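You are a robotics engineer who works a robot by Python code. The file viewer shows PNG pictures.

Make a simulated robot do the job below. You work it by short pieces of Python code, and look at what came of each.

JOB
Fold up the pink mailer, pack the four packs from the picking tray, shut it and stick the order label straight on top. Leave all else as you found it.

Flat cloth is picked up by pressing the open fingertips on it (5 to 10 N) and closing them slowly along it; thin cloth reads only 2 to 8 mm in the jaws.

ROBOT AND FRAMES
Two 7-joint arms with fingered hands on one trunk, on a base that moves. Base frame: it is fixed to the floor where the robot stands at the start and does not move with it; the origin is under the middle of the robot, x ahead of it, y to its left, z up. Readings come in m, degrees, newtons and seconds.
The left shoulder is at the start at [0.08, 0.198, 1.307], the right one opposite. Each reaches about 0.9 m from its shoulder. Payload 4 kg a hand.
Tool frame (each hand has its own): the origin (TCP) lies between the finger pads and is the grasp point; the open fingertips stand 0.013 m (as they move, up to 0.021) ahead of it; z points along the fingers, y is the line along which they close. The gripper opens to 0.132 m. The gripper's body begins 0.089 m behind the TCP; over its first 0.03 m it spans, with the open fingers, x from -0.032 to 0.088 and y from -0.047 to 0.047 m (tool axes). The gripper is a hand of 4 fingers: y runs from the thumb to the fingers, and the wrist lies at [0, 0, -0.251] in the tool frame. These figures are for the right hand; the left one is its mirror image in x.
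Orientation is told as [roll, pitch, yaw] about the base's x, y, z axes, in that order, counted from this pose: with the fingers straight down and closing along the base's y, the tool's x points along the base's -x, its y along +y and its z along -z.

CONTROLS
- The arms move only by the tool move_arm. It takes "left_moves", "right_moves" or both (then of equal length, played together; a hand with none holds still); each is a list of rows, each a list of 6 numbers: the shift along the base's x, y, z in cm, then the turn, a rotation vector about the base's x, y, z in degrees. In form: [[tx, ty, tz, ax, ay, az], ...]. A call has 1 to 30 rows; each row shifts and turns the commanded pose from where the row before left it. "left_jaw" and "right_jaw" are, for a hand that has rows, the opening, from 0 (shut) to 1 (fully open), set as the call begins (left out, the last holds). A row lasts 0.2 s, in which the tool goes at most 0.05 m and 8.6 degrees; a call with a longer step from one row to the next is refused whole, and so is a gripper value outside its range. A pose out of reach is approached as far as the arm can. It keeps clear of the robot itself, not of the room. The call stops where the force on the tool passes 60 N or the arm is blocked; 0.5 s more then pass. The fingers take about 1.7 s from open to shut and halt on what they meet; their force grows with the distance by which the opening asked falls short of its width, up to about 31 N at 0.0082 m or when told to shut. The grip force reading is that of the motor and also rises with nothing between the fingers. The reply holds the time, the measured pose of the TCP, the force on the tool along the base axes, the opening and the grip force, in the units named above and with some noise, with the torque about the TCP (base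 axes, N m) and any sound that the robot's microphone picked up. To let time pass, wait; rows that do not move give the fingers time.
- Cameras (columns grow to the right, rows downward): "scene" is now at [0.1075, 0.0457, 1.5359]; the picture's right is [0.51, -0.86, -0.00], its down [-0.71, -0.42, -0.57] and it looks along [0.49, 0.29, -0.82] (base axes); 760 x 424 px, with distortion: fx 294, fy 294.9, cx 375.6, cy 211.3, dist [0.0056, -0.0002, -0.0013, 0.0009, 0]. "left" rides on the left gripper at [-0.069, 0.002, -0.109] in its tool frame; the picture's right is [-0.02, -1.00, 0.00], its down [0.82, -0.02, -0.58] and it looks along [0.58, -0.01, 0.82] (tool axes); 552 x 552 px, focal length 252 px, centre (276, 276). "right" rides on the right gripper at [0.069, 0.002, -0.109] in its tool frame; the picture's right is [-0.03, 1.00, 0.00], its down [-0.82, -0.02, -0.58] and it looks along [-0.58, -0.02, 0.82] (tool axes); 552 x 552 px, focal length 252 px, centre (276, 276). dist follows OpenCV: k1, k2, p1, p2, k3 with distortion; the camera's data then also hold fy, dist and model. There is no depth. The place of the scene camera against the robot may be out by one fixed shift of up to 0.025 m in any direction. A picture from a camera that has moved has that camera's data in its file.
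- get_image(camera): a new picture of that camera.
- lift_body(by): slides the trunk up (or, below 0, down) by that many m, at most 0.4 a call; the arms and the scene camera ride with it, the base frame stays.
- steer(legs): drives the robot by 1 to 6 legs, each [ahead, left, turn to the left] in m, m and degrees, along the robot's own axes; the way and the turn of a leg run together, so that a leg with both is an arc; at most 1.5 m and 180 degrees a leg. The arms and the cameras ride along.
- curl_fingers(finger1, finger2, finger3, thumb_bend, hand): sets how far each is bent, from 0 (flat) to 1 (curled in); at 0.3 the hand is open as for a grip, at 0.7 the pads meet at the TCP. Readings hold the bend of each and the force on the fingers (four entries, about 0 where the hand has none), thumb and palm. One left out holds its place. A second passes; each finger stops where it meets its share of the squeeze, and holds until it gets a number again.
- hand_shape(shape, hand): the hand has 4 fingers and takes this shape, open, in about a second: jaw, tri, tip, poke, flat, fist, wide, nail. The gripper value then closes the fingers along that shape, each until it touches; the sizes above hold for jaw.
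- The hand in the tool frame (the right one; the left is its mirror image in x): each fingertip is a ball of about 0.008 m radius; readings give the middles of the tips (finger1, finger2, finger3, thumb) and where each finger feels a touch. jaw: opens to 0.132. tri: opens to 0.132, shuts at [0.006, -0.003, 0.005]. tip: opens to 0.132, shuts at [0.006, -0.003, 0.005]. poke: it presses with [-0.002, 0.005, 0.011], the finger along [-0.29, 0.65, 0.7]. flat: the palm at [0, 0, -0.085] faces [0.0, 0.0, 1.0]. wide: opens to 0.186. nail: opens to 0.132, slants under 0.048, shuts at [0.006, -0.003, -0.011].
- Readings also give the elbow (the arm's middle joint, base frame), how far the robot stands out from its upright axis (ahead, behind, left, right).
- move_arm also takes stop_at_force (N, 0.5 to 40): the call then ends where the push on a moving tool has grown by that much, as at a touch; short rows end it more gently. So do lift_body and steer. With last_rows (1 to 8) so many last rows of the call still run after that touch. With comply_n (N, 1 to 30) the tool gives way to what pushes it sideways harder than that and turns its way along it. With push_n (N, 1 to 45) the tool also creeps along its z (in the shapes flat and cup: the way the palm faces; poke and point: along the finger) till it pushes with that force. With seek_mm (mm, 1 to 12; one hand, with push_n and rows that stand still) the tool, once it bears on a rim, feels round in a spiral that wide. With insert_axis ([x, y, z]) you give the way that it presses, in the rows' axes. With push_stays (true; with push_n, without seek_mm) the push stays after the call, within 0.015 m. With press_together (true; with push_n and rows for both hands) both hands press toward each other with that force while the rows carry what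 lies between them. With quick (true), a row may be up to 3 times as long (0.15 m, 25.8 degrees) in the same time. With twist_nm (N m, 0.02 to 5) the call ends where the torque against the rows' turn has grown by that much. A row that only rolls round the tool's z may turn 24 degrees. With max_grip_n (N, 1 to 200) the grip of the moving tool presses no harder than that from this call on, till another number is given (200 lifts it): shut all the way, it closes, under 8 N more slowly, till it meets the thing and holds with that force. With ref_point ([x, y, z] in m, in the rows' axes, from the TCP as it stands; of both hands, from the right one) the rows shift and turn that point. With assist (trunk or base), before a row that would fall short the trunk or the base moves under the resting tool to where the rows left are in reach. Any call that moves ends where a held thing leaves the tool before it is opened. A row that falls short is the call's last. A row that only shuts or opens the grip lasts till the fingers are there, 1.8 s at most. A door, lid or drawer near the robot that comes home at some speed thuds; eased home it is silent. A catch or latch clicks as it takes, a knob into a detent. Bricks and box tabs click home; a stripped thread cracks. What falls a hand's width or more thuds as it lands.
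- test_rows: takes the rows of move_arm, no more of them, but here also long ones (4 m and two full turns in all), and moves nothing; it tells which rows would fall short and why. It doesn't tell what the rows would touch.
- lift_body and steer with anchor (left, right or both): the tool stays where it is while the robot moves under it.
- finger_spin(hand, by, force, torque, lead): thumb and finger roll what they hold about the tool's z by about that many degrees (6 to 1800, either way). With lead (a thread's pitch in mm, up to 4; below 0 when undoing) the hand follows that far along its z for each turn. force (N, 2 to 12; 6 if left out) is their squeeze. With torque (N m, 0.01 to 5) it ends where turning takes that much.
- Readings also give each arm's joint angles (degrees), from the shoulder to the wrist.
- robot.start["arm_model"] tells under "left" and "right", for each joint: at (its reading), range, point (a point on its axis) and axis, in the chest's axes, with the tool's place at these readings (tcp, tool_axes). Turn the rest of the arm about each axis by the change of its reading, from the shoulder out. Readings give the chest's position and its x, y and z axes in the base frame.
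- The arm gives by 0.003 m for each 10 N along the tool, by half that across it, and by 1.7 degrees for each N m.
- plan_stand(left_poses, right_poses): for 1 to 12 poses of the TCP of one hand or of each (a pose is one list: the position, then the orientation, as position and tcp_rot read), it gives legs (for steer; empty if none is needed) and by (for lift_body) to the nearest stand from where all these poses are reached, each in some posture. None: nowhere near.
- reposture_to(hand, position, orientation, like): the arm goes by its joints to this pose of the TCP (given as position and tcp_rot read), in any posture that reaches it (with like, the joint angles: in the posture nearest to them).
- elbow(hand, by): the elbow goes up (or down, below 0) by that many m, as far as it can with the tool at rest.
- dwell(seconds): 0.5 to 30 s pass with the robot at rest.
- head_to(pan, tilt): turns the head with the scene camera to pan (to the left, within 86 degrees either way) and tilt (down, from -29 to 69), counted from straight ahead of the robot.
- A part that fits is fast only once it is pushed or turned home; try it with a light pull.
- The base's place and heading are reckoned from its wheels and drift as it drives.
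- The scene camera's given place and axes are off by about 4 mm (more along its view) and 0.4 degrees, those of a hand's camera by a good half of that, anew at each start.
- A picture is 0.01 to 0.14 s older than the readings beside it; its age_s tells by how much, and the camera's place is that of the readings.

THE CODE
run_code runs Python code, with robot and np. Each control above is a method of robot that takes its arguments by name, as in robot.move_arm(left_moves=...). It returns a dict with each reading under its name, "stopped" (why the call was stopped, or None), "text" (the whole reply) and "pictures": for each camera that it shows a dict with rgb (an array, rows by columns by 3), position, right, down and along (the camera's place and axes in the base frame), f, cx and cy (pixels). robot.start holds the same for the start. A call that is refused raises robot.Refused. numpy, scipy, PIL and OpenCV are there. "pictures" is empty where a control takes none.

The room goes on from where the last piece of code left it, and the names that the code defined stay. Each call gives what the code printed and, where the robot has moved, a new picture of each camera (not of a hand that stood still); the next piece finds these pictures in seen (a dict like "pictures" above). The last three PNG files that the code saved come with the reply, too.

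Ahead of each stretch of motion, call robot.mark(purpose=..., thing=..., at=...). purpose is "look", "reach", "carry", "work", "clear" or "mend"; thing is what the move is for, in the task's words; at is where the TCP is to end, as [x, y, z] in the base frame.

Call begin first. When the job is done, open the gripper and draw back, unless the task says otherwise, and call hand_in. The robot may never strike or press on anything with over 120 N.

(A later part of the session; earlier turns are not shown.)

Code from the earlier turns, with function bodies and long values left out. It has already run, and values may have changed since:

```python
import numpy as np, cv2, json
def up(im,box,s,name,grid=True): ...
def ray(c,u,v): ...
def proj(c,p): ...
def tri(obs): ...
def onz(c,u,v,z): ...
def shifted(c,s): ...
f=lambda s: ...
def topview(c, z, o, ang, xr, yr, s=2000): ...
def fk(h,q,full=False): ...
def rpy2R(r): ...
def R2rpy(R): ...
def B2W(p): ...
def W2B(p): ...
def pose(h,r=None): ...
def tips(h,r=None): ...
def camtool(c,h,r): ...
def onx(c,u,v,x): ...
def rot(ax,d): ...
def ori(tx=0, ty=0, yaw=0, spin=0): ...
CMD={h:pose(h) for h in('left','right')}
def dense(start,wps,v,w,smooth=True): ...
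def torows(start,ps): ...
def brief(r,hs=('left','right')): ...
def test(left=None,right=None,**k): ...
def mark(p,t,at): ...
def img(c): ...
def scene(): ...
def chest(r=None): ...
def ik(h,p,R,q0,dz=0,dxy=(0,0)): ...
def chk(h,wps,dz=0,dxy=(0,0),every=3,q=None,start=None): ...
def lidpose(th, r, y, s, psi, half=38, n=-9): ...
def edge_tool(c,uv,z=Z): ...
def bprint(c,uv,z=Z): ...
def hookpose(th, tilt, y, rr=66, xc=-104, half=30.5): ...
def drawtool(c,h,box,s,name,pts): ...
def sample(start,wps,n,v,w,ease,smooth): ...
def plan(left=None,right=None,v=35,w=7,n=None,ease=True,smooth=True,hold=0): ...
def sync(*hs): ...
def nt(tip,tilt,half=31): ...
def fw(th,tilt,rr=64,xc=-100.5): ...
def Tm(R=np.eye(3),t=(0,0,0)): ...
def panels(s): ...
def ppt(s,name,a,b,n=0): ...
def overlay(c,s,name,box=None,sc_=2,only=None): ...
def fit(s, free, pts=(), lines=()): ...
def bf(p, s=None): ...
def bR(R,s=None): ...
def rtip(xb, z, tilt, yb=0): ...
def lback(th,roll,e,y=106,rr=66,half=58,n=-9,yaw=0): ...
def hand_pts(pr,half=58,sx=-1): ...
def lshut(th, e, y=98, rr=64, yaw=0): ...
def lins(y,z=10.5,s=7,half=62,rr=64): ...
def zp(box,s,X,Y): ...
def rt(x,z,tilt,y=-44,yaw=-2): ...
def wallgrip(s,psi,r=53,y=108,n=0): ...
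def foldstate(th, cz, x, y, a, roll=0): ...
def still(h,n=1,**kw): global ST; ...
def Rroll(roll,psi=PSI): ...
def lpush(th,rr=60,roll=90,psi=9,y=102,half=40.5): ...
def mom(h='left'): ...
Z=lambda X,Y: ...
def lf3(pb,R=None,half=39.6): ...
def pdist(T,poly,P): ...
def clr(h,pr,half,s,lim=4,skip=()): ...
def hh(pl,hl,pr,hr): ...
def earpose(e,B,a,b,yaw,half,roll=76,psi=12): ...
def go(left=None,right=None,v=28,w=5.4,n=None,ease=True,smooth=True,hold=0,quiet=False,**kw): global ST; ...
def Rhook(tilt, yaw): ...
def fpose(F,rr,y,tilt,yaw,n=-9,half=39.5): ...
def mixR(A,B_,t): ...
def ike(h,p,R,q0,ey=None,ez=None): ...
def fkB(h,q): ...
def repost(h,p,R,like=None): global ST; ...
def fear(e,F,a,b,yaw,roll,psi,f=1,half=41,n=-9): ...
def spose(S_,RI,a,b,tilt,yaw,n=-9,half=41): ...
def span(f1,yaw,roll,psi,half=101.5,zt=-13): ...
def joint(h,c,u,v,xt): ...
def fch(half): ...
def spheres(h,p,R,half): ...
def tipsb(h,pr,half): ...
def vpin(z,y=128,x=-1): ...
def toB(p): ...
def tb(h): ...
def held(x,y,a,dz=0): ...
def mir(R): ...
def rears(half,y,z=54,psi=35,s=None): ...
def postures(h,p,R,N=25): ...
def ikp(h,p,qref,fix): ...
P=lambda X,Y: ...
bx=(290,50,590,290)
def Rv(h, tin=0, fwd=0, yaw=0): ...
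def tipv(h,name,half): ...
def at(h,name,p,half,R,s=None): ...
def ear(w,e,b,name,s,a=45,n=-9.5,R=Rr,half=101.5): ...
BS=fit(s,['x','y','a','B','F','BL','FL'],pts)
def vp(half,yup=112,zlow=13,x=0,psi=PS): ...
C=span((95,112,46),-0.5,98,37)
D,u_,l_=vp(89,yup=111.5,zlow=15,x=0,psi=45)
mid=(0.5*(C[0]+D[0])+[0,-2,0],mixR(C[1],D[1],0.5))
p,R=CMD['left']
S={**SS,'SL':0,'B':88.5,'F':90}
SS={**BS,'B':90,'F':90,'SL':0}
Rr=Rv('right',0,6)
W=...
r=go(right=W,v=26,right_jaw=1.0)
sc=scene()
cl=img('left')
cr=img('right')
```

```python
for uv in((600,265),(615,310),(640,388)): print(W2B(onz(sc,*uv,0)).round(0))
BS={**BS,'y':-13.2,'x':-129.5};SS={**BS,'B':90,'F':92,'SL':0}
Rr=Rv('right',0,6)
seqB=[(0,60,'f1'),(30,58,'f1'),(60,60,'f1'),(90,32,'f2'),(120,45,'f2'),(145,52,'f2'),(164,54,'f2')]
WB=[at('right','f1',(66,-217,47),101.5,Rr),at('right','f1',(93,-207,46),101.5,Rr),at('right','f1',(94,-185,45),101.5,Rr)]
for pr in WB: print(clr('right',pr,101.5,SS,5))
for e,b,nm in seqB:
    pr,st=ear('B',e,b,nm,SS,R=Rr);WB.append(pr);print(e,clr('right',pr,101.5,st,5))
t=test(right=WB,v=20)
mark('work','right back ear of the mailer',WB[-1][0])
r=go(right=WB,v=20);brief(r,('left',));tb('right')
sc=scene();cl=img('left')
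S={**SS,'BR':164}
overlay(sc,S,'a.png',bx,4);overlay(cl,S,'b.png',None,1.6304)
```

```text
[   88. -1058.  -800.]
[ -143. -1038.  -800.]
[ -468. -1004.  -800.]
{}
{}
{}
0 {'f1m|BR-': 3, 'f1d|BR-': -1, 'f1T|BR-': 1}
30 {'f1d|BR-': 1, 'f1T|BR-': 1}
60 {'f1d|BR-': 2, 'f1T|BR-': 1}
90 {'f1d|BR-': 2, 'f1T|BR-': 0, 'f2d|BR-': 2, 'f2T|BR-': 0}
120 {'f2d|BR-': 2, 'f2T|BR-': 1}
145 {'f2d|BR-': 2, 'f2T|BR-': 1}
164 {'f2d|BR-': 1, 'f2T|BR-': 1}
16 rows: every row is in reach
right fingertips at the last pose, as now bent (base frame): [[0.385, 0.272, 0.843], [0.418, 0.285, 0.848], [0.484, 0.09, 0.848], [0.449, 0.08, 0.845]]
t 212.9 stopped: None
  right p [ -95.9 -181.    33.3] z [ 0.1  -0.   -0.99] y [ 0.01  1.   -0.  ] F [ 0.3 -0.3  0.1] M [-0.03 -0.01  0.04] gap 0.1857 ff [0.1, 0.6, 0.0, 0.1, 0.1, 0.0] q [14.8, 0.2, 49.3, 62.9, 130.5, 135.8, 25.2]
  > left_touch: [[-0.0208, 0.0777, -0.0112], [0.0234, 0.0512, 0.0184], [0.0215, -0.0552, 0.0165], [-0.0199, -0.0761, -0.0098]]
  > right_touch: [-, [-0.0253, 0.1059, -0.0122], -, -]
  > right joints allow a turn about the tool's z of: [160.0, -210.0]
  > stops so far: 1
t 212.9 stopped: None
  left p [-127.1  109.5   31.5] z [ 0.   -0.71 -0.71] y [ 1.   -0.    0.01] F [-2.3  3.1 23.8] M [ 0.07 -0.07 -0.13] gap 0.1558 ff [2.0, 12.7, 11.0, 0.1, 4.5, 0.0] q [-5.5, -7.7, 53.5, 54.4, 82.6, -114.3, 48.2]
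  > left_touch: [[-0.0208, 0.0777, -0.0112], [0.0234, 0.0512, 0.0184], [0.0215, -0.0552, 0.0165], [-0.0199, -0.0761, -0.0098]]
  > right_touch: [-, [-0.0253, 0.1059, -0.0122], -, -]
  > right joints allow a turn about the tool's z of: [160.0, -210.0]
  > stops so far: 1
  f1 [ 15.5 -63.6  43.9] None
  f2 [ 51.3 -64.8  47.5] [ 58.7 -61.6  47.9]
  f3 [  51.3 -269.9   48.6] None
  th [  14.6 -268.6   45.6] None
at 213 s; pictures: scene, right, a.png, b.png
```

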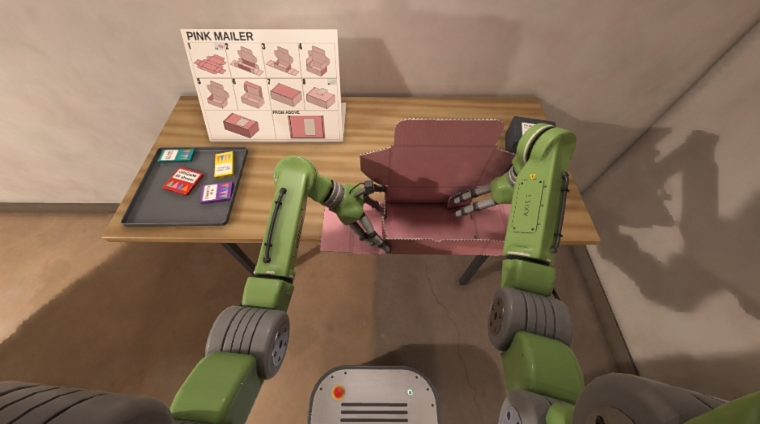

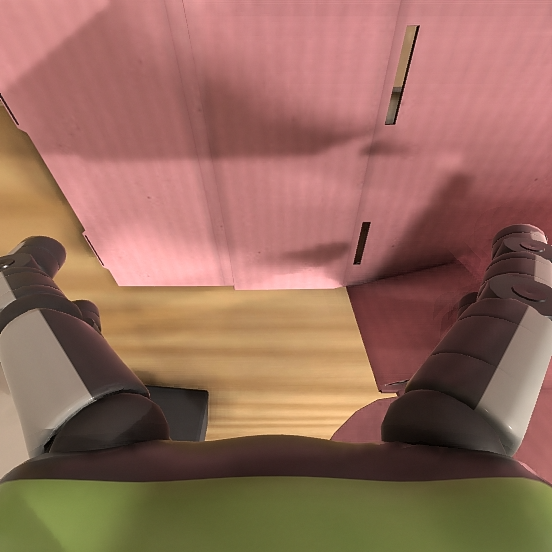

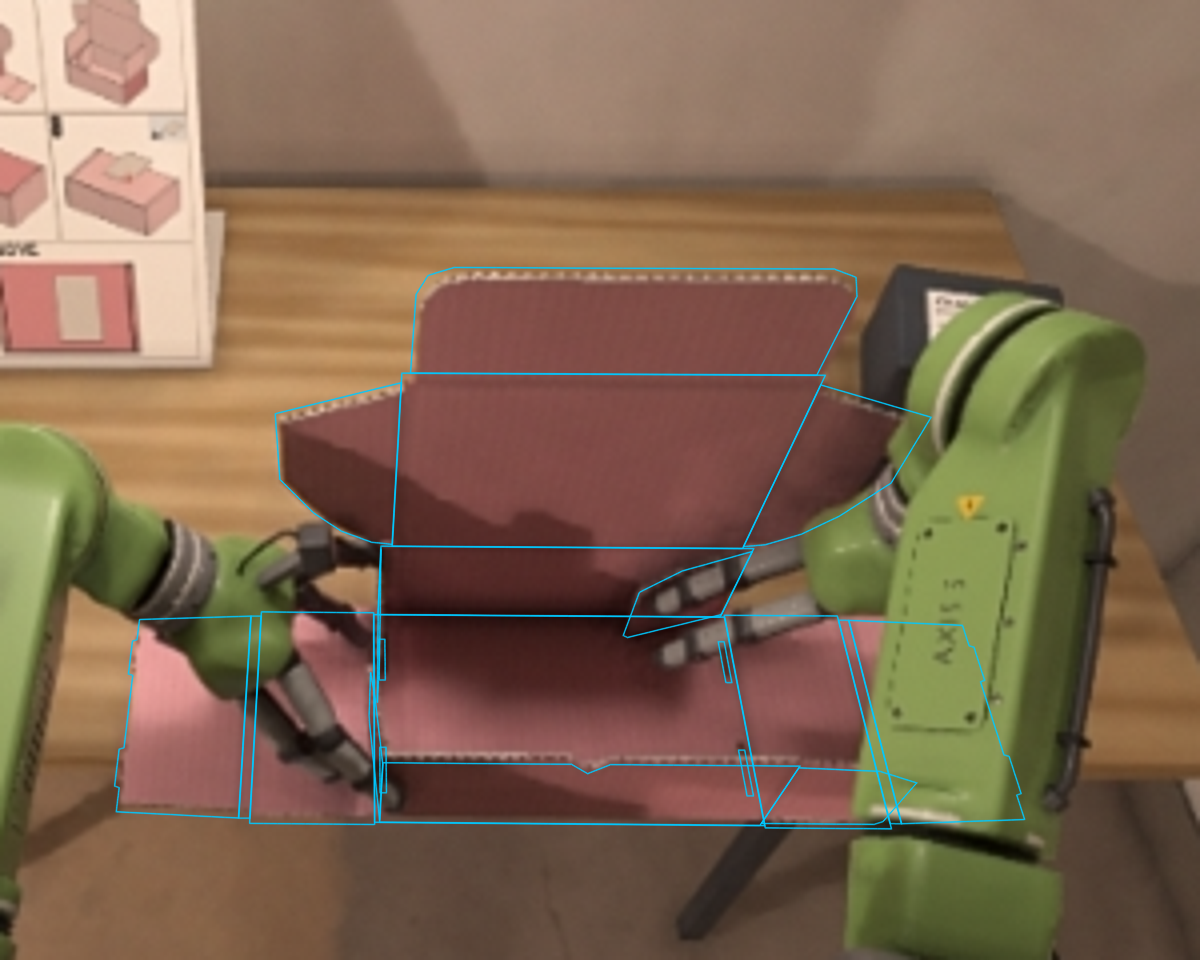

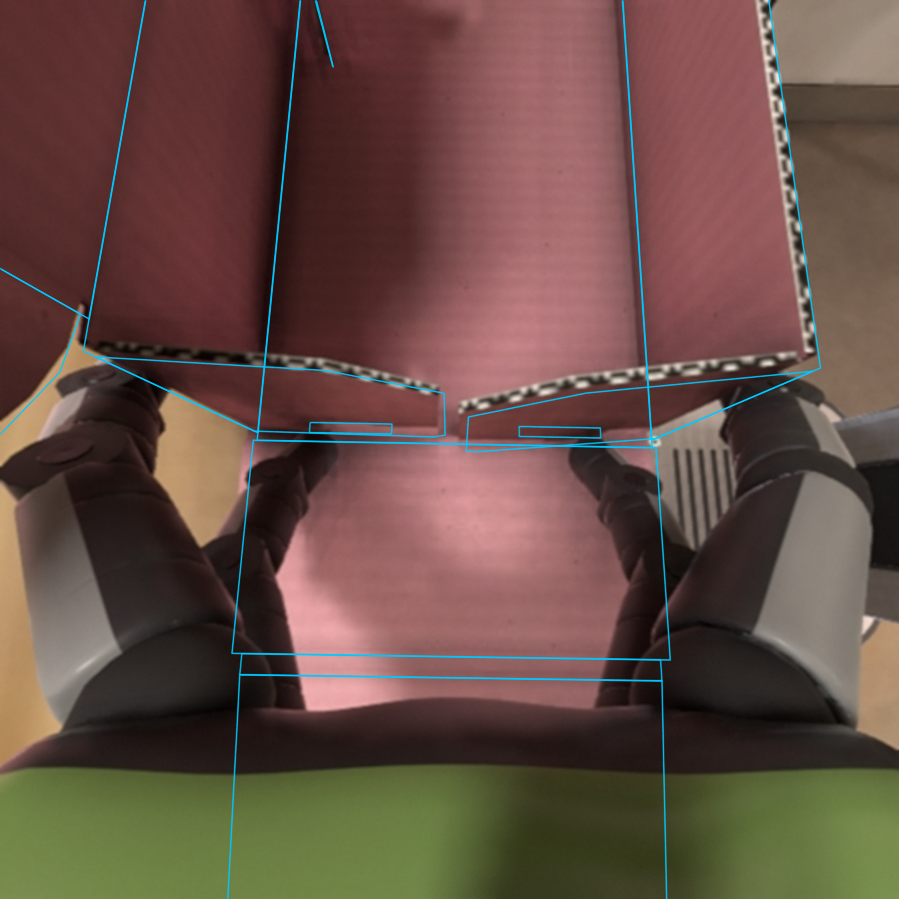

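```python
BS={**BS,'y':-14.8,'x':-127.8};SS={**BS,'B':90,'F':92,'SL':0,'BR':89}
Rf=Rv('right',0,-3)
seqF=[(0,58,'f2'),(30,56,'f2'),(60,56,'f2'),(90,29,'f1'),(120,42,'f1'),(145,52,'f1'),(164,54,'f1')]
WF=[at('right','f2',(30,-120,47),101.5,Rv('right',0,4)),at('right','f2',(-8,-200,46),101.5,Rv('right',0,1)),at('right','f2',(-60,-215,45),101.5,Rf),at('right','f2',(-90,-207,45),101.5,Rf),at('right','f2',(-92,-185,45),101.5,Rf)]
for pr in sample(CMD['right'],WF,12,20,5,False,True): print(pr[0].round(0),clr('right',pr,101.5,SS,5,skip=('BR',)))
for e,b,nm in seqF:
    pr,st=ear('F',e,b,nm,SS,R=Rf);WF.append(pr);print(e,clr('right',pr,101.5,st,5))
q=chk('right',WF);t=test(right=WF,v=22)
if 'every row' in t['text']:
    mark('work','right front ear of the mailer',WF[-1][0])
    r=go(right=WF,v=22);brief(r,('left',));tb('right')
    sc=scene();cl=img('left');cr=img('right')
    S={**SS,'FR':164}
    overlay(sc,S,'a.png',bx,4);overlay(cr,S,'b.png',None,1.6304)
```

```text
[-102. -203.   32.] {}
[-111. -222.   33.] {}
[-119. -242.   33.] {}
[-127. -264.   33.] {}
[-135. -286.   33.] {}
[-145. -305.   33.] {}
[-157. -317.   33.] {}
[-176. -325.   33.] {}
[-198. -330.   33.] {}
[-221. -330.   33.] {}
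[-239. -322.   33.] {}
[-241. -301.   33.] {}
0 {'f2m|FR-': 3, 'f2d|FR-': 0, 'f2T|FR-': 1}
30 {'f2d|FR-': 2, 'f2T|FR-': 1}
60 {'f2d|FR-': 2, 'f2T|FR-': 1}
90 {'f1d|FR-': 2, 'f1T|FR-': 0, 'f2d|FR-': 3, 'f2T|FR-': 0}
120 {'f1d|FR-': 2, 'f1T|FR-': 1, 'f2m|BR-': -3, 'f2d|BR+': -7}
145 {'f1d|FR-': 2, 'f1T|FR-': 1}
164 {'f1m|FR-': 5, 'f1d|FR-': 1, 'f1T|FR-': 1}
0 [-103. -205.   33.] [ 18.   1.  50.  61. 130. 136.  22.]  elb [-408. -115.  202.] wr [-126. -205.  283.]
3 [-131. -275.   33.] [ 27.   2.  52.  56. 129. 138.  12.]  elb [-410. -141.  211.] wr [-143. -275.  284.]
6 [-172. -324.   33.] [ 34.   1.  56.  52. 125. 141.   2.]  elb [-421. -158.  219.] wr [-170. -324.  285.]
9 [-240. -319.   33.] [ 37. -14.  68.  56. 119. 147.  -7.]  elb [-465. -138.  215.] wr [-226. -319.  284.]
12 [-193. -281.   33.] [ 29.  -8.  63.  55. 119. 147.   1.]  elb [-440. -134.  215.] wr [-180. -281.  284.]
15 [-147. -225.   31.] [ 20.  -2.  58.  54. 120. 147.  10.]  elb [-415. -121.  215.] wr [-134. -225.  282.]
17 [-163. -184.   32.] [ 16. -10.  62.  59. 117. 150.  12.]  elb [-436. -102.  208.] wr [-150. -184.  283.]
22 rows: every row is in reach
right fingertips at the last pose, as now bent (base frame): [[0.322, 0.251, 0.847], [0.356, 0.262, 0.845], [0.422, 0.067, 0.845], [0.387, 0.057, 0.848]]
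t 217.8 stopped: None
  right p [-164.1 -181.7   32.6] z [-0.05 -0.   -1.  ] y [ 0.01  1.   -0.  ] F [ 0.1 -0.3 -0.6] M [-0.03  0.   -0.09] gap 0.1857 ff [0.6, 0.1, 0.0, 0.0, 0.1, 0.0] q [16.0, -11.0, 62.9, 58.9, 117.3, 149.9, 12.6]
  > left_touch: [[-0.0202, 0.0782, -0.0114], [0.0232, 0.0507, 0.0197], [0.0231, -0.0539, 0.0178], [-0.0201, -0.0751, -0.0092]]
  > right_touch: [[0.0254, 0.1077, -0.0146], -, -, -]
  > right joints allow a turn about the tool's z of: [170.0, -200.0]
  > stops so far: 1
t 217.8 stopped: None
  left p [-126.8  109.2   31.5] z [ 0.   -0.71 -0.71] y [ 1.   -0.    0.01] F [-4.   1.2 22.9] M [0.06 0.01 0.04] gap 0.1561 ff [1.7, 12.1, 10.1, 0.0, 4.2, 0.0] q [-5.5, -7.4, 52.3, 55.5, 82.7, -114.3, 48.6]
  > left_touch: [[-0.0202, 0.0782, -0.0114], [0.0232, 0.0507, 0.0197], [0.0231, -0.0539, 0.0178], [-0.0201, -0.0751, -0.0092]]
  > right_touch: [[0.0254, 0.1077, -0.0146], -, -, -]
  > right joints allow a turn about the tool's z of: [170.0, -200.0]
  > stops so far: 1
  f1 [-52.1 -61.3  48.8] [-59.2 -59.3  48.2]
  f2 [-16.1 -64.5  44.1] None
  f3 [ -17.  -269.6   45.2] None
  th [ -53.7 -268.1   47.9] None
at 218 s; pictures: scene, right, a.png, b.png
```

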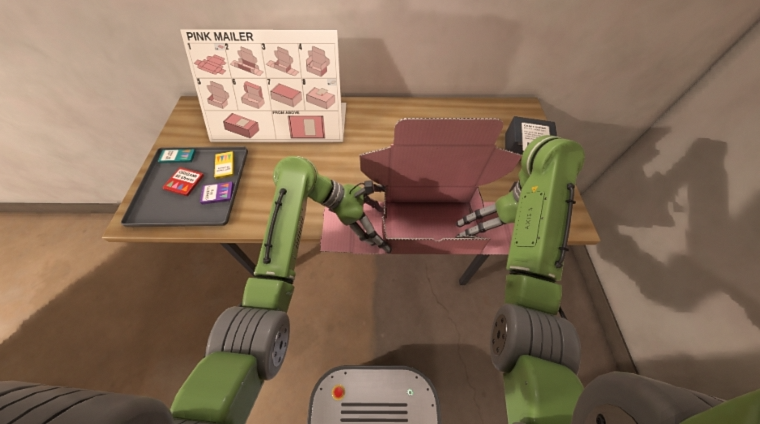

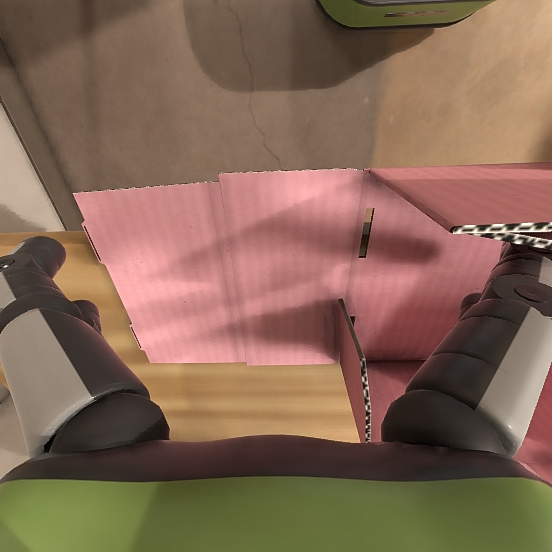

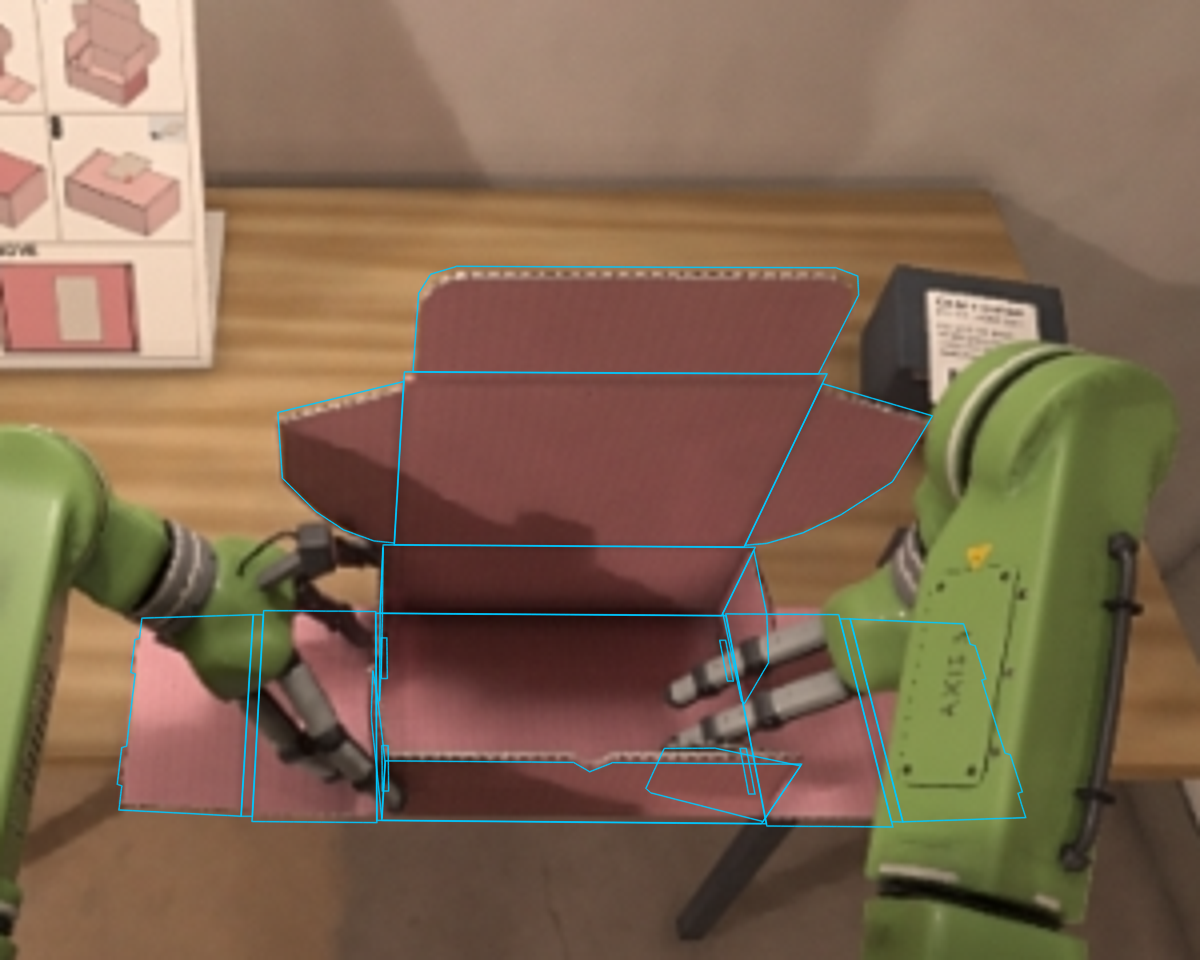

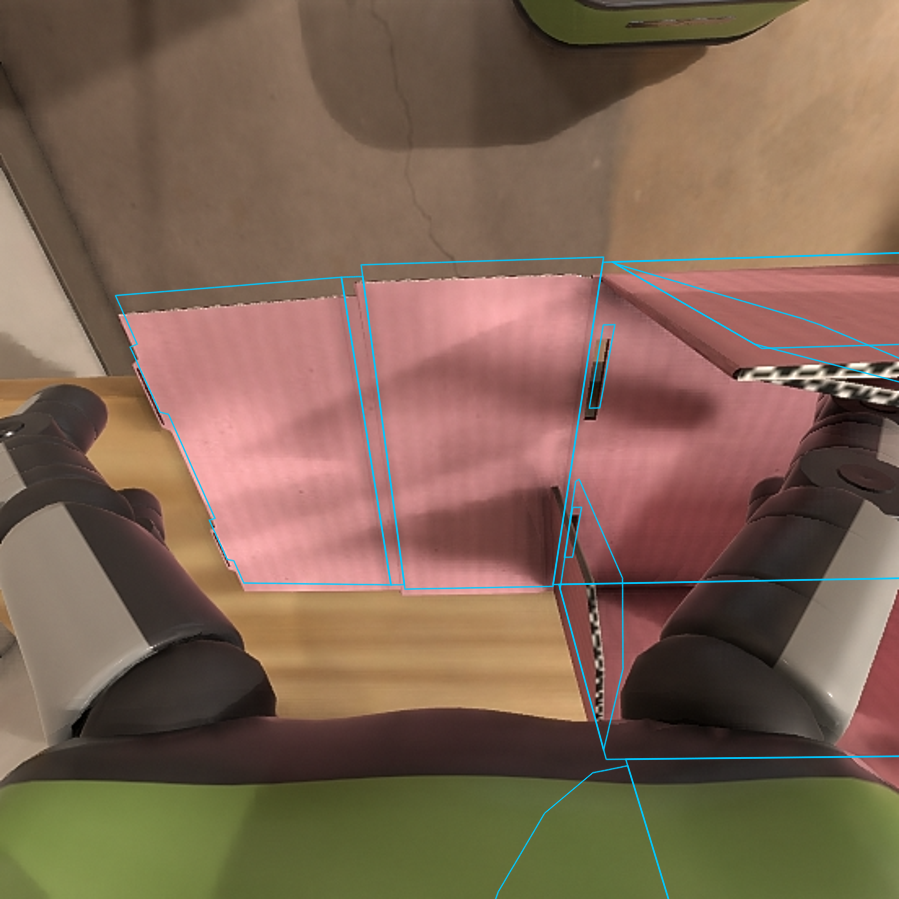

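```python
s={**SS,'FR':164,'BR':84}
pts=[(cr,P(604,339),'bottom',(-57,-115,1)),(cr,P(590,419),'bottom',(-25,-115,1)),(cr,P(121,316),'IR',(-71.5,-76.5,1)),(cr,P(245,591),'IR',(71.5,-76.5,1)),(cr,P(357,283),'SR',(-78.5,-77.5,1)),(cr,P(403,595),'SR',(78.5,-77.5,1)),(cr,P(735,373),'F',(-77,-117.5)),(cr,P(591,584),'BR',(58,-73)),(cr,P(556,487),'BR',(7,-73))]
lines=[(cr,P(895,397),'FR',(-75,0),(-71.5,-47))]
S1=fit(s,['x','y','a','F','BR','FR'],pts,lines)
print(W2B(onz(cr,*P(60,378),0.8)),W2B(onz(cr,*P(135,376),0.8)),ppt(S1,'IR',-71.5,-76.5))
overlay(cr,S1,'b.png',None,1.6304)
```

```text
{'x': -125.3, 'y': -15.8, 'a': 0.4, 'B': 90, 'F': 92.3, 'BL': 89.2, 'FL': 85.0, 'SL': 0, 'Lid': 0, 'Tk': 3, 'BR': 83.1, 'FR': 166.6} res [-1.4 -1.3 -0.5 -0.6 -3.2 -0.1  0.6  0.7 -0.9 -0.2  1.3  0.9  2.1  0.8  0.2  2.6  0.2  0.8  0. ]
[-172.3785 -331.3274    0.    ] [-172.1606 -302.7571    0.    ] [-194.833  -297.7923    1.    ]
at 218 s; pictures: b.png
```

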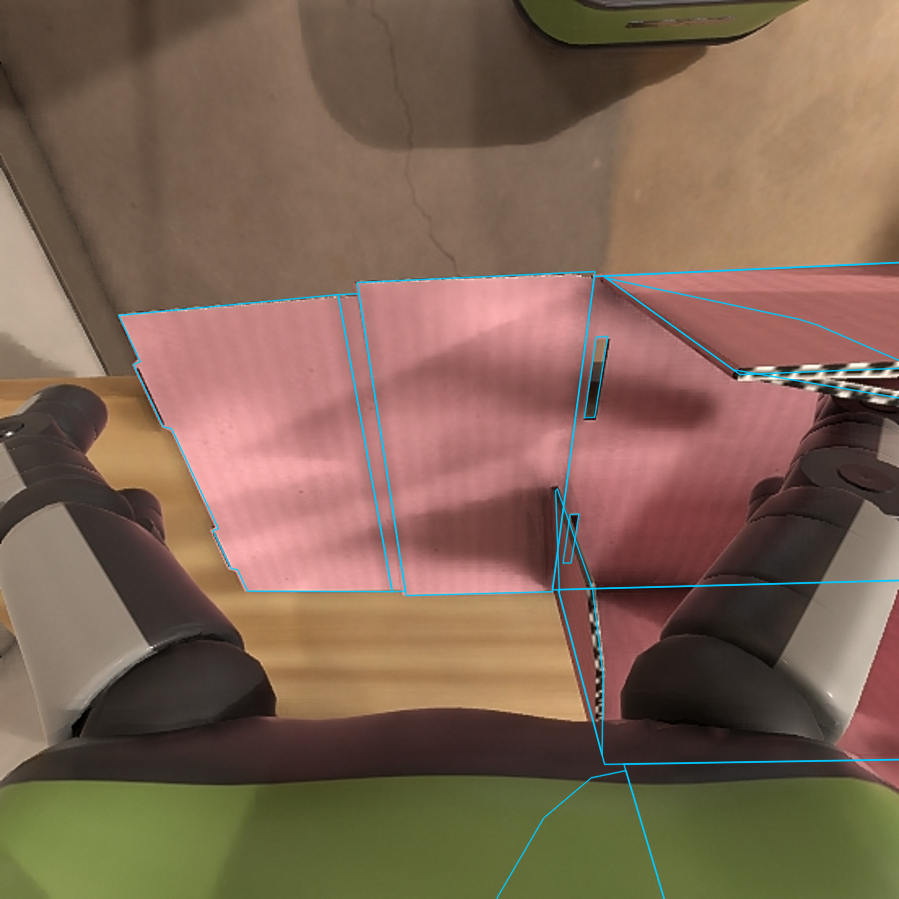

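```python
BS={**BS,'x':-125.3,'y':-15.8,'a':0.4};SS={**BS,'B':87.5,'F':92,'SL':0,'BR':83,'FR':89}
def hook(h,S_,xc,u,tin,yaw=0,half=101.5,s=None):
    # far inner finger carrying the free edge of the flat side panel at angle S_; xc: x of the pair's middle
    sy=1 if h=='left' else -1
    a=np.radians(S_);sl=np.radians(50-tin) if half>95 else 0;al=max(a,sl)
    e=np.array([120.5+161*np.cos(a),1+161*np.sin(a)])
    t=e-u*np.array([np.cos(al),np.sin(al)])+9.3*np.array([np.sin(al),-np.cos(al)])
    return at(h,'f2',(xc+18.2,sy*t[0],t[1]),half,Rv(h,tin,0,yaw),s)
H0=hook('right',0,-75,15,12,5)
W=[at('right','f1',(-50,-120,48),101.5,Rf),at('right','f1',(-62,-200,46),101.5,Rv('right',3,-2,2)),at('right','f2',(-56,-288,28),101.5,Rv('right',9,0,4)),at('right','f2',(-57,-298,-6),101.5,Rv('right',12,0,5)),(H0[0]+[0,-8,-6],H0[1])]
for pr in sample(CMD['right'],W,14,20,5,False,True): print(pr[0].round(0),tipsb('right',pr,101.5)['f2T'],clr('right',pr,101.5,SS,6,skip=('FR',)))
print(clr('right',H0,101.5,SS,9))
q=chk('right',W);t=test(right=W,v=24)
r=robot.curl_fingers(finger1=0.15,hand='left');ST=r;print(r['left_finger forces'],r['left_bend']);tb('left')
mark('reach','right side wall of the mailer',W[-1][0])
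r=go(right=W,v=24);brief(r,('left',));tb('right')
sc=scene();cl=img('left');cr=img('right')
overlay(sc,SS,'a.png',bx,4);overlay(cl,SS,'b.png',None,1.6304);overlay(cr,SS,'c.png',None,1.6304)
```

```text
[-159. -205.   34.] [-16. -87.  45.] {}
[-157. -225.   34.] [ -14. -108.   46.] {}
[-156. -246.   34.] [ -14. -128.   47.] {}
[-158. -267.   33.] [ -17. -149.   47.] {}
[-160. -287.   31.] [ -20. -170.   46.] {}
[-163. -308.   29.] [ -24. -190.   45.] {}
[-167. -328.   26.] [ -29. -211.   44.] {}
[-173. -351.   22.] [ -36. -234.   43.] {}
[-181. -373.   16.] [ -45. -257.   40.] {}
[-187. -392.    9.] [ -52. -276.   35.] {'f3d|table': 3, 'f3T|table': 0}
[-190. -403.    0.] [ -56. -288.   28.] {'f3d|table': -8, 'f3T|table': -8}
[-190. -409.  -18.] [ -57. -295.   13.] {'f3m|table': -8, 'f3d|table': -8, 'f3T|table': -8}
[-189. -412.  -40.] [ -57. -298.   -7.] {'f3p|table': -1, 'f3m|table': -10, 'f3d|table': -8, 'f3T|table': 6}
[-189. -398.  -55.] [ -57. -283.  -22.] {'f2m|table': 5, 'f3p|table': -10, 'f3m|table': -10, 'f3d|table': 0}
{'f2m|IR+': 2, 'f2d|IR-': -4, 'f2T|IR-': 8, 'f2m|table': 6, 'f2d|table': 6, 'f2T|table': 8, 'f3p|table': -10, 'f3m|table': -10, 'f3d|table': -6}
0 [-158. -208.   34.] [ 19.  -7.  61.  56. 118. 149.  10.]  elb [-428. -112.  214.] wr [-145. -208.  285.]
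3 [-159. -280.   32.] [ 28.   1.  57.  50. 123. 144.   3.]  elb [-414. -145.  222.] wr [-148. -287.  283.]
6 [-174. -355.   21.] [ 38.  10.  50.  44. 130. 139.  -4.]  elb [-406. -188.  232.] wr [-168. -378.  271.]
9 [-190. -408.  -11.] [ 46.  22.  38.  36. 139. 131.  -7.]  elb [-400. -231.  240.] wr [-186. -451.  237.]
11 [-189. -398.  -55.] [ 46.  25.  29.  35. 145. 123.  -3.]  elb [-398. -232.  229.] wr [-184. -450.  191.]
15 rows: every row is in reach
right fingertips at the last pose, as now bent (base frame): [[0.359, 0.032, 0.783], [0.392, 0.045, 0.78], [0.476, -0.138, 0.738], [0.441, -0.152, 0.739]]
[1.6, 11.3, 10.8, 0.1, 4.0, 0.0] [0.11, 0.45, 0.44, 0.31]
  f1 [ 92.7 116.5  49.9] [ 86.2 117.9  57.3]
  f2 [ 46.3 130.9  11.8] [ 50.6 127.6   2.5]
  f3 [-50.7 131.7  11.7] [-54.  128.8   1.8]
  th [-85.5 112.1  44.3] [-76.1 117.9  51. ]
t 222.2 stopped: None
  right p [-189.3 -397.9  -53.7] z [-0.02  0.21 -0.98] y [-0.1   0.97  0.21] F [-0.2 -0.3 -0.2] M [-0.01 -0.01 -0.02] gap 0.1856 ff [0.0, 0.0, 0.0, 0.0, 0.0, 0.1] q [45.8, 24.3, 29.3, 36.8, 144.3, 123.9, -3.8]
  > left_touch: [[-0.021, 0.0855, -0.0132], [0.0229, 0.0516, 0.019], [0.0222, -0.0537, 0.0185], [-0.0201, -0.0741, -0.0093]]
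  > right joints allow a turn about the tool's z of: [180.0, -170.0]
  > stops so far: 1
t 222.2 stopped: None
  left p [-126.9  109.1   31.5] z [ 0.   -0.71 -0.71] y [ 1.   -0.    0.01] F [-3.8  2.7 22.4] M [ 0.06 -0.06 -0.01] gap 0.1626 ff [1.6, 12.0, 10.5, 0.0, 4.3, 0.0] q [-5.4, -7.4, 52.4, 55.5, 82.7, -114.4, 48.6]
  > left_touch: [[-0.021, 0.0855, -0.0132], [0.0229, 0.0516, 0.019], [0.0222, -0.0537, 0.0185], [-0.0201, -0.0741, -0.0093]]
  > right joints allow a turn about the tool's z of: [180.0, -170.0]
  > stops so far: 1
  f1 [ -93.4 -286.6  -19.2] None
  f2 [ -57.8 -282.6  -20. ] None
  f3 [ -39.4 -482.5  -61.9] None
  th [ -76.1 -484.7  -60.9] None
at 222 s; pictures: scene, right, left, a.png, b.png, c.png
```

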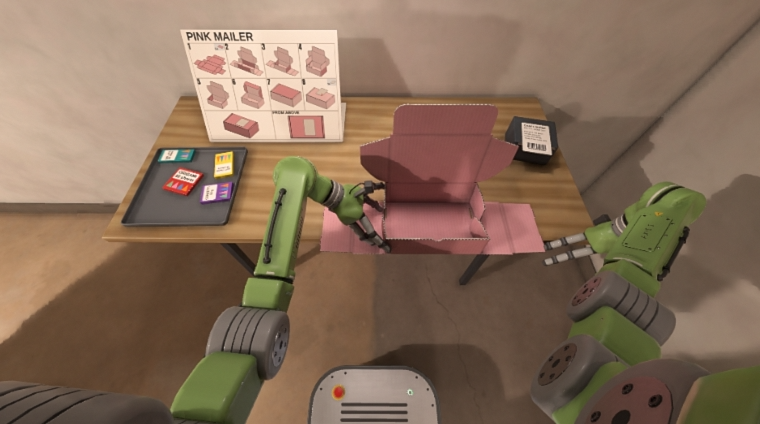

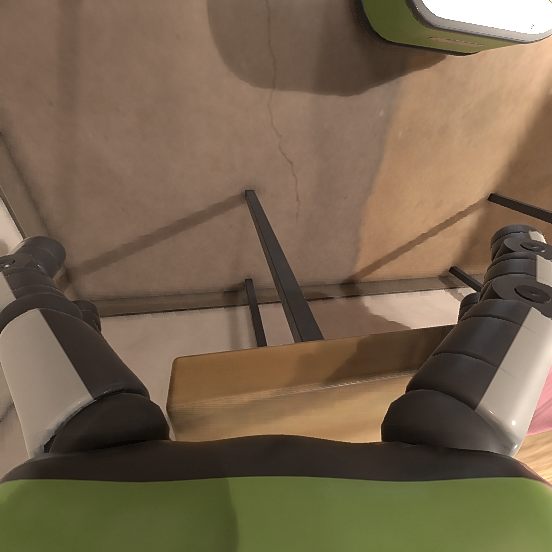

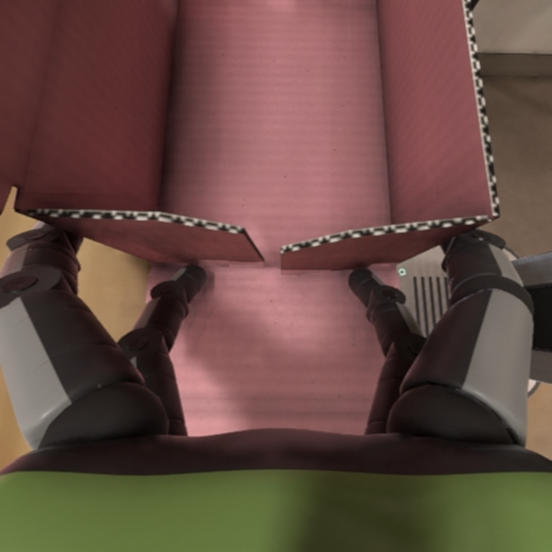

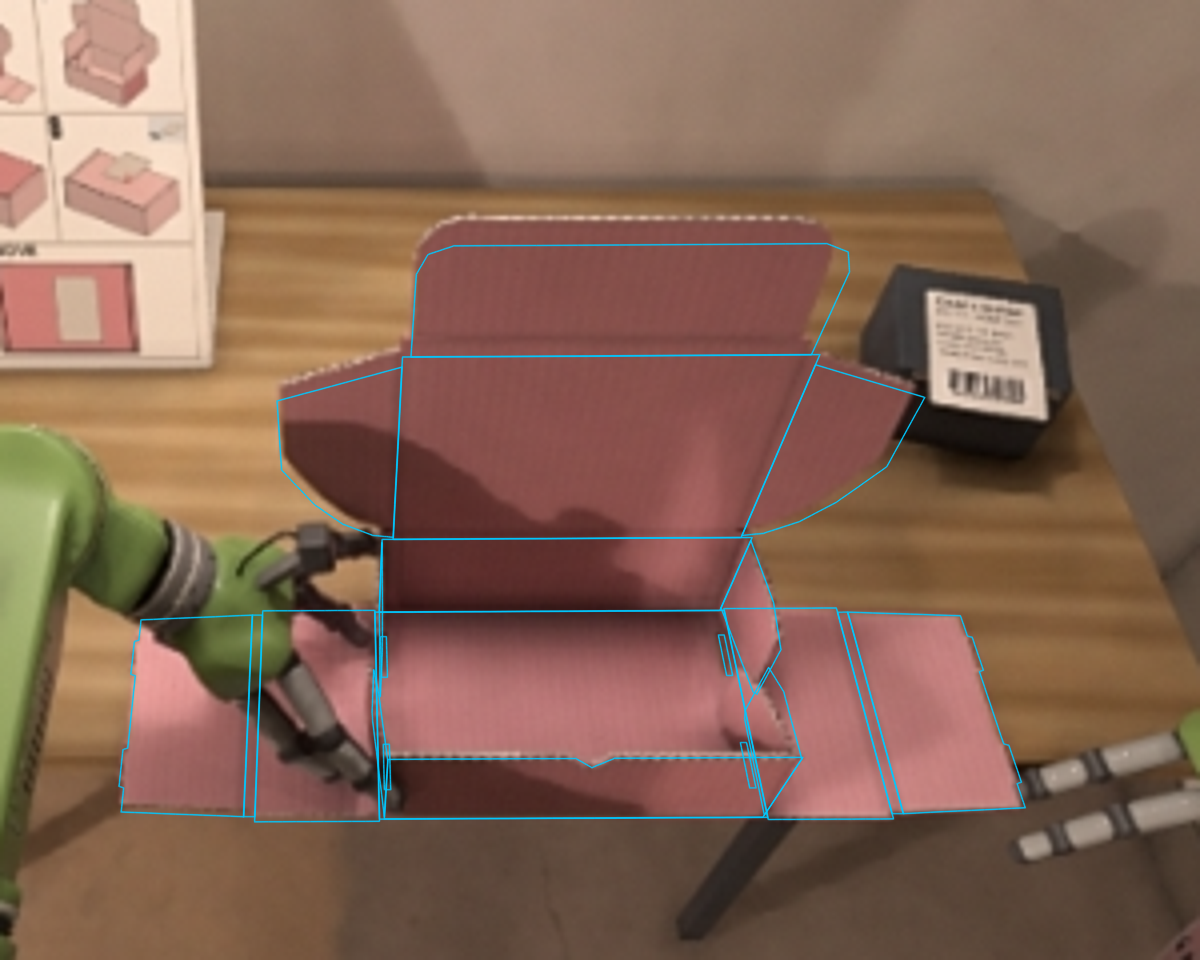

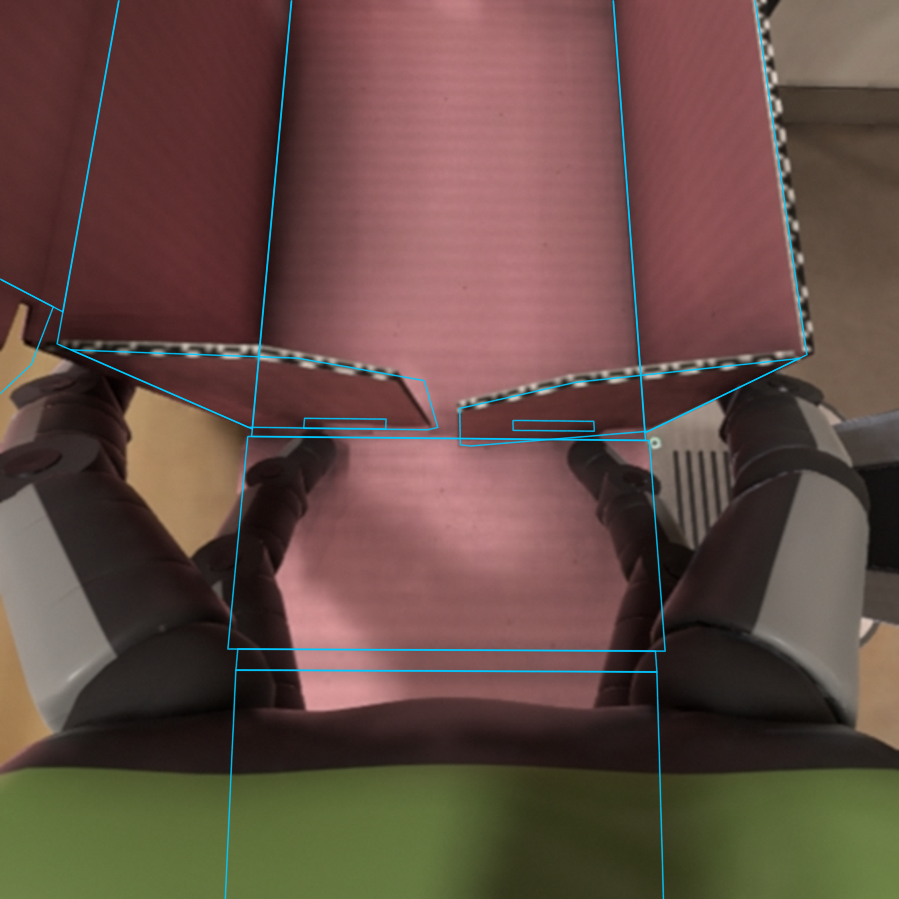

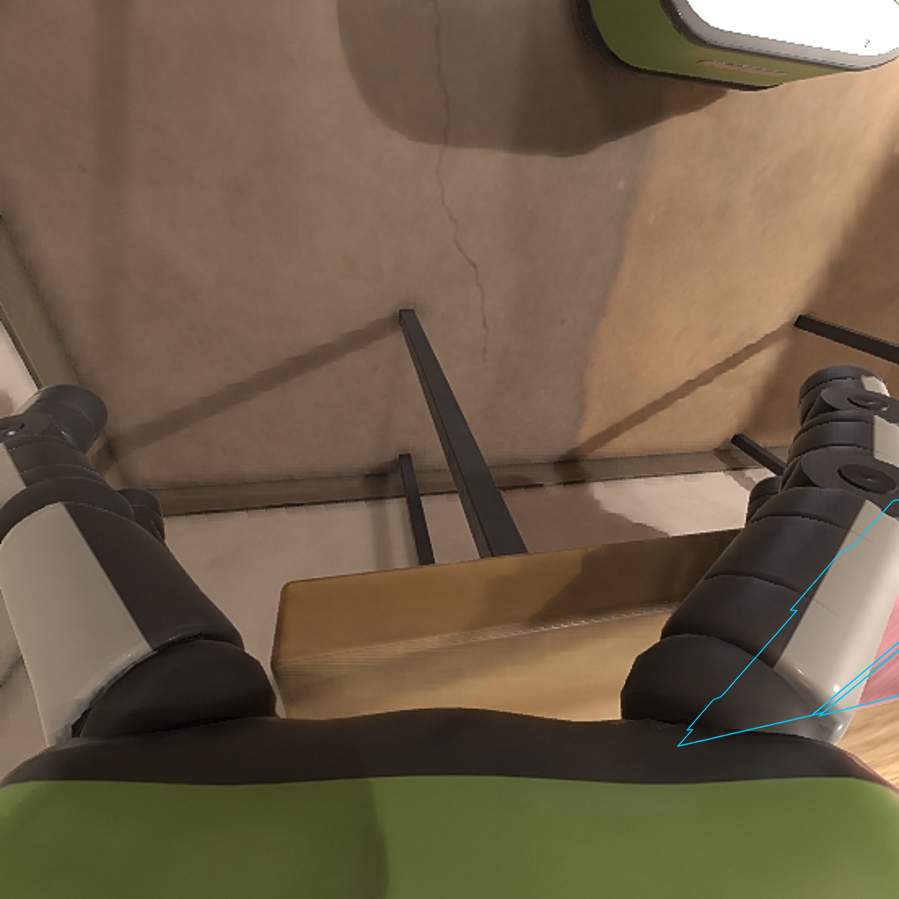

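```python
def clr(h,pr,half,s,lim=4,skip=()):
    Sp=spheres(h,pr[0],pr[1],half);P_=np.array([x[1] for x in Sp]);rr=np.array([x[2] for x in Sp]);out={}
    for k_,(T,poly) in panels(s).items():
        if k_.startswith('slot') or k_ in skip: continue
        d,q=pdist(T,poly,P_);d=d-rr-1
        for i in np.where(d<lim)[0]:
            key=Sp[i][0]+'|'+k_+('+' if q[i,2]>0 else '-');out[key]=min(out.get(key,99),round(float(d[i])))
    d=np.sqrt(np.maximum(-164-P_[:,0],0)**2+np.maximum(-455-P_[:,1],0)**2+(np.maximum(P_[:,2],0)+np.maximum(-35-P_[:,2],0))**2)-rr
    for i in np.where(d<lim)[0]: key=Sp[i][0]+'|table';out[key]=min(out.get(key,99),round(float(d[i])))
    return out
print(ST['left_fingertips'])
SS={**SS,'B':82,'FR':96}
seq=[(0,-75,16,5),(8,-75,17,5),(18,-72,18,5),(28,-62,20,5),(39,-48,23,4),(50,-36,26,2)]
W=[hook('right',S_,xc,u,12,yw) for S_,xc,u,yw in seq]
bad=False
for (S_,*_),pr in zip(seq,W):
    c_=clr('right',pr,101.5,{**SS,'SR':S_},4);print(S_,pr[0].round(0),c_);bad|=any('table' in k_ for k_ in c_)
t=test(right=W,v=16)
if not bad and 'every row' in t['text']:
    mark('work','right side wall of the mailer',W[-1][0])
    r=go(right=W,v=16);brief(r,('left',));tb('right')
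    sc=scene();cl=img('left');cr=img('right');S={**SS,'SR':46,'RR':5,'IR':5}
    overlay(sc,S,'a.png',bx,4);overlay(cr,S,'c.png',None,1.6304)
```

```text
[[-0.018, 0.0938, -0.007], [0.0186, 0.047, 0.0097], [0.0182, -0.0512, 0.0088], [-0.0191, -0.0844, 0.0001]]
0 [-189. -389.  -50.] {'f2m|IR+': 1, 'f2d|IR-': -4, 'f3p|table': -6, 'f3m|table': -1}
8 [-189. -386.  -28.] {'f2m|IR-': 0, 'f2d|IR-': -3, 'f3m|table': 3}
18 [-186. -379.   -1.] {'f2m|IR-': -1, 'f2d|IR-': -3}
28 [-176. -367.   24.] {'f1d|IR-': 2, 'f2m|IR-': -2, 'f2d|IR-': -3, 'f2T|IR-': 4}
39 [-164. -347.   47.] {'f1m|IR-': 2, 'f1d|IR-': 0, 'f1T|IR-': 2, 'f2m|IR-': -2, 'f2d|IR-': -2, 'f2T|IR-': 0}
50 [-156. -328.   65.] {'f1d|IR-': 2, 'f1T|IR-': 1, 'f2m|IR-': 3, 'f2d|IR-': 1, 'f2T|IR-': 0}
12 rows: every row is in reach
right fingertips at the last pose, as now bent (base frame): [[0.373, 0.109, 0.9], [0.406, 0.123, 0.901], [0.48, -0.064, 0.858], [0.445, -0.076, 0.86]]
at 222 s; pictures: scene
```

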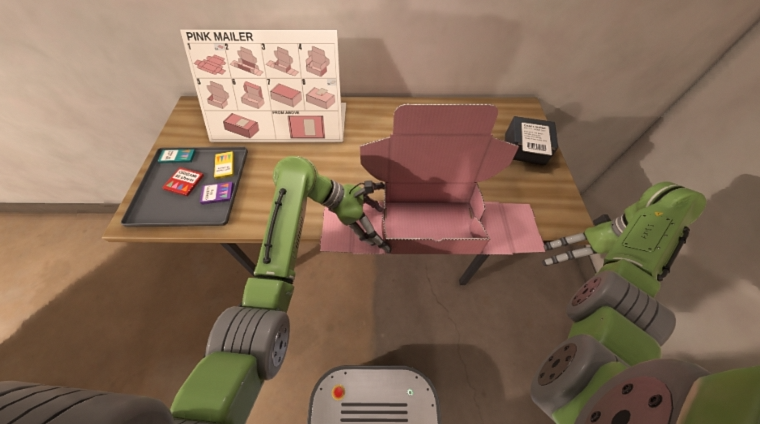

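```python
print(W2B(onz(cr,*P(272,665),0.8)).round(0),W2B(onz(cr,*P(600,612),0.8)).round(0))
seq=[(4,-75,15,2),(11,-75,16,3),(19,-72,18,5),(28,-62,20,5),(39,-48,23,4),(50,-36,26,2)]
W=[hook('right',S_,xc,u,12,yw) for S_,xc,u,yw in seq]
bad=False
for pr in [CMD['right']]+sample(CMD['right'],W,16,16,5,False,True)[:6]:
    c_={k_:v for k_,v in clr('right',pr,101.5,SS,8).items() if 'table' in k_};print(pr[0].round(0),c_)
```

```text
[-164. -446.    0.] [-164. -368.    0.]
[-189. -398.  -55.] {'f2m|table': 5, 'f2d|table': 6, 'f3p|table': -2, 'f3m|table': 8}
[-193. -393.  -47.] {'f2d|table': 8, 'f3p|table': 0, 'f3m|table': 4}
[-194. -389.  -39.] {'f3p|table': 4, 'f3m|table': 4}
[-194. -387.  -30.] {'f3m|table': 6}
[-193. -386.  -21.] {}
[-191. -384.  -12.] {}
[-188. -381.   -3.] {}
at 222 s; pictures: none, as the robot has not moved
```

```python
mark('work','right side wall of the mailer',W[-1][0])
r=go(right=W,v=16);brief(r,('left',));tb('right')
sc=scene();cl=img('left');cr=img('right');S={**SS,'SR':46,'RR':5,'IR':5}
overlay(sc,S,'a.png',bx,4);overlay(cl,S,'b.png',None,1.6304)
```

```text
t 225.6 stopped: None
  right p [-156.9 -327.5   66.8] z [-0.    0.2  -0.98] y [-0.04  0.98  0.2 ] F [ 0.6 -0.5 -0.9] M [-0.07  0.05  0.  ] gap 0.1856 ff [0.0, 1.1, 0.0, 0.1, 0.1, 0.0] q [37.8, 11.7, 56.4, 39.3, 126.1, 152.4, -10.4]
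  > left_touch: [[-0.0209, 0.0866, -0.0142], [0.0226, 0.052, 0.0196], [0.0231, -0.054, 0.0179], [-0.019, -0.0747, -0.0093]]
  > right_touch: [-, [-0.0209, 0.1118, -0.0146], -, -]
  > right joints allow a turn about the tool's z of: [190.0, -170.0]
  > stops so far: 1
t 225.6 stopped: None
  left p [-126.7  109.2   31.5] z [ 0.   -0.71 -0.71] y [ 1.   -0.    0.01] F [-4.1  2.2 23.1] M [-0.09  0.02  0.02] gap 0.1632 ff [2.3, 11.8, 10.2, 0.1, 4.6, 0.0] q [-5.4, -7.4, 52.3, 55.5, 82.9, -114.3, 48.5]
  > left_touch: [[-0.0209, 0.0866, -0.0142], [0.0226, 0.052, 0.0196], [0.0231, -0.054, 0.0179], [-0.019, -0.0747, -0.0093]]
  > right_touch: [-, [-0.0209, 0.1118, -0.0146], -, -]
  > right joints allow a turn about the tool's z of: [190.0, -170.0]
  > stops so far: 1
  f1 [ -55.1 -215.   100.9] None
  f2 [ -18.8 -213.   101.8] [ -16.5 -204.4  104. ]
  f3 [ -12.3 -413.8   58.9] None
  th [ -49.1 -413.9   60. ] None
at 226 s; pictures: scene, right, a.png, b.png
```

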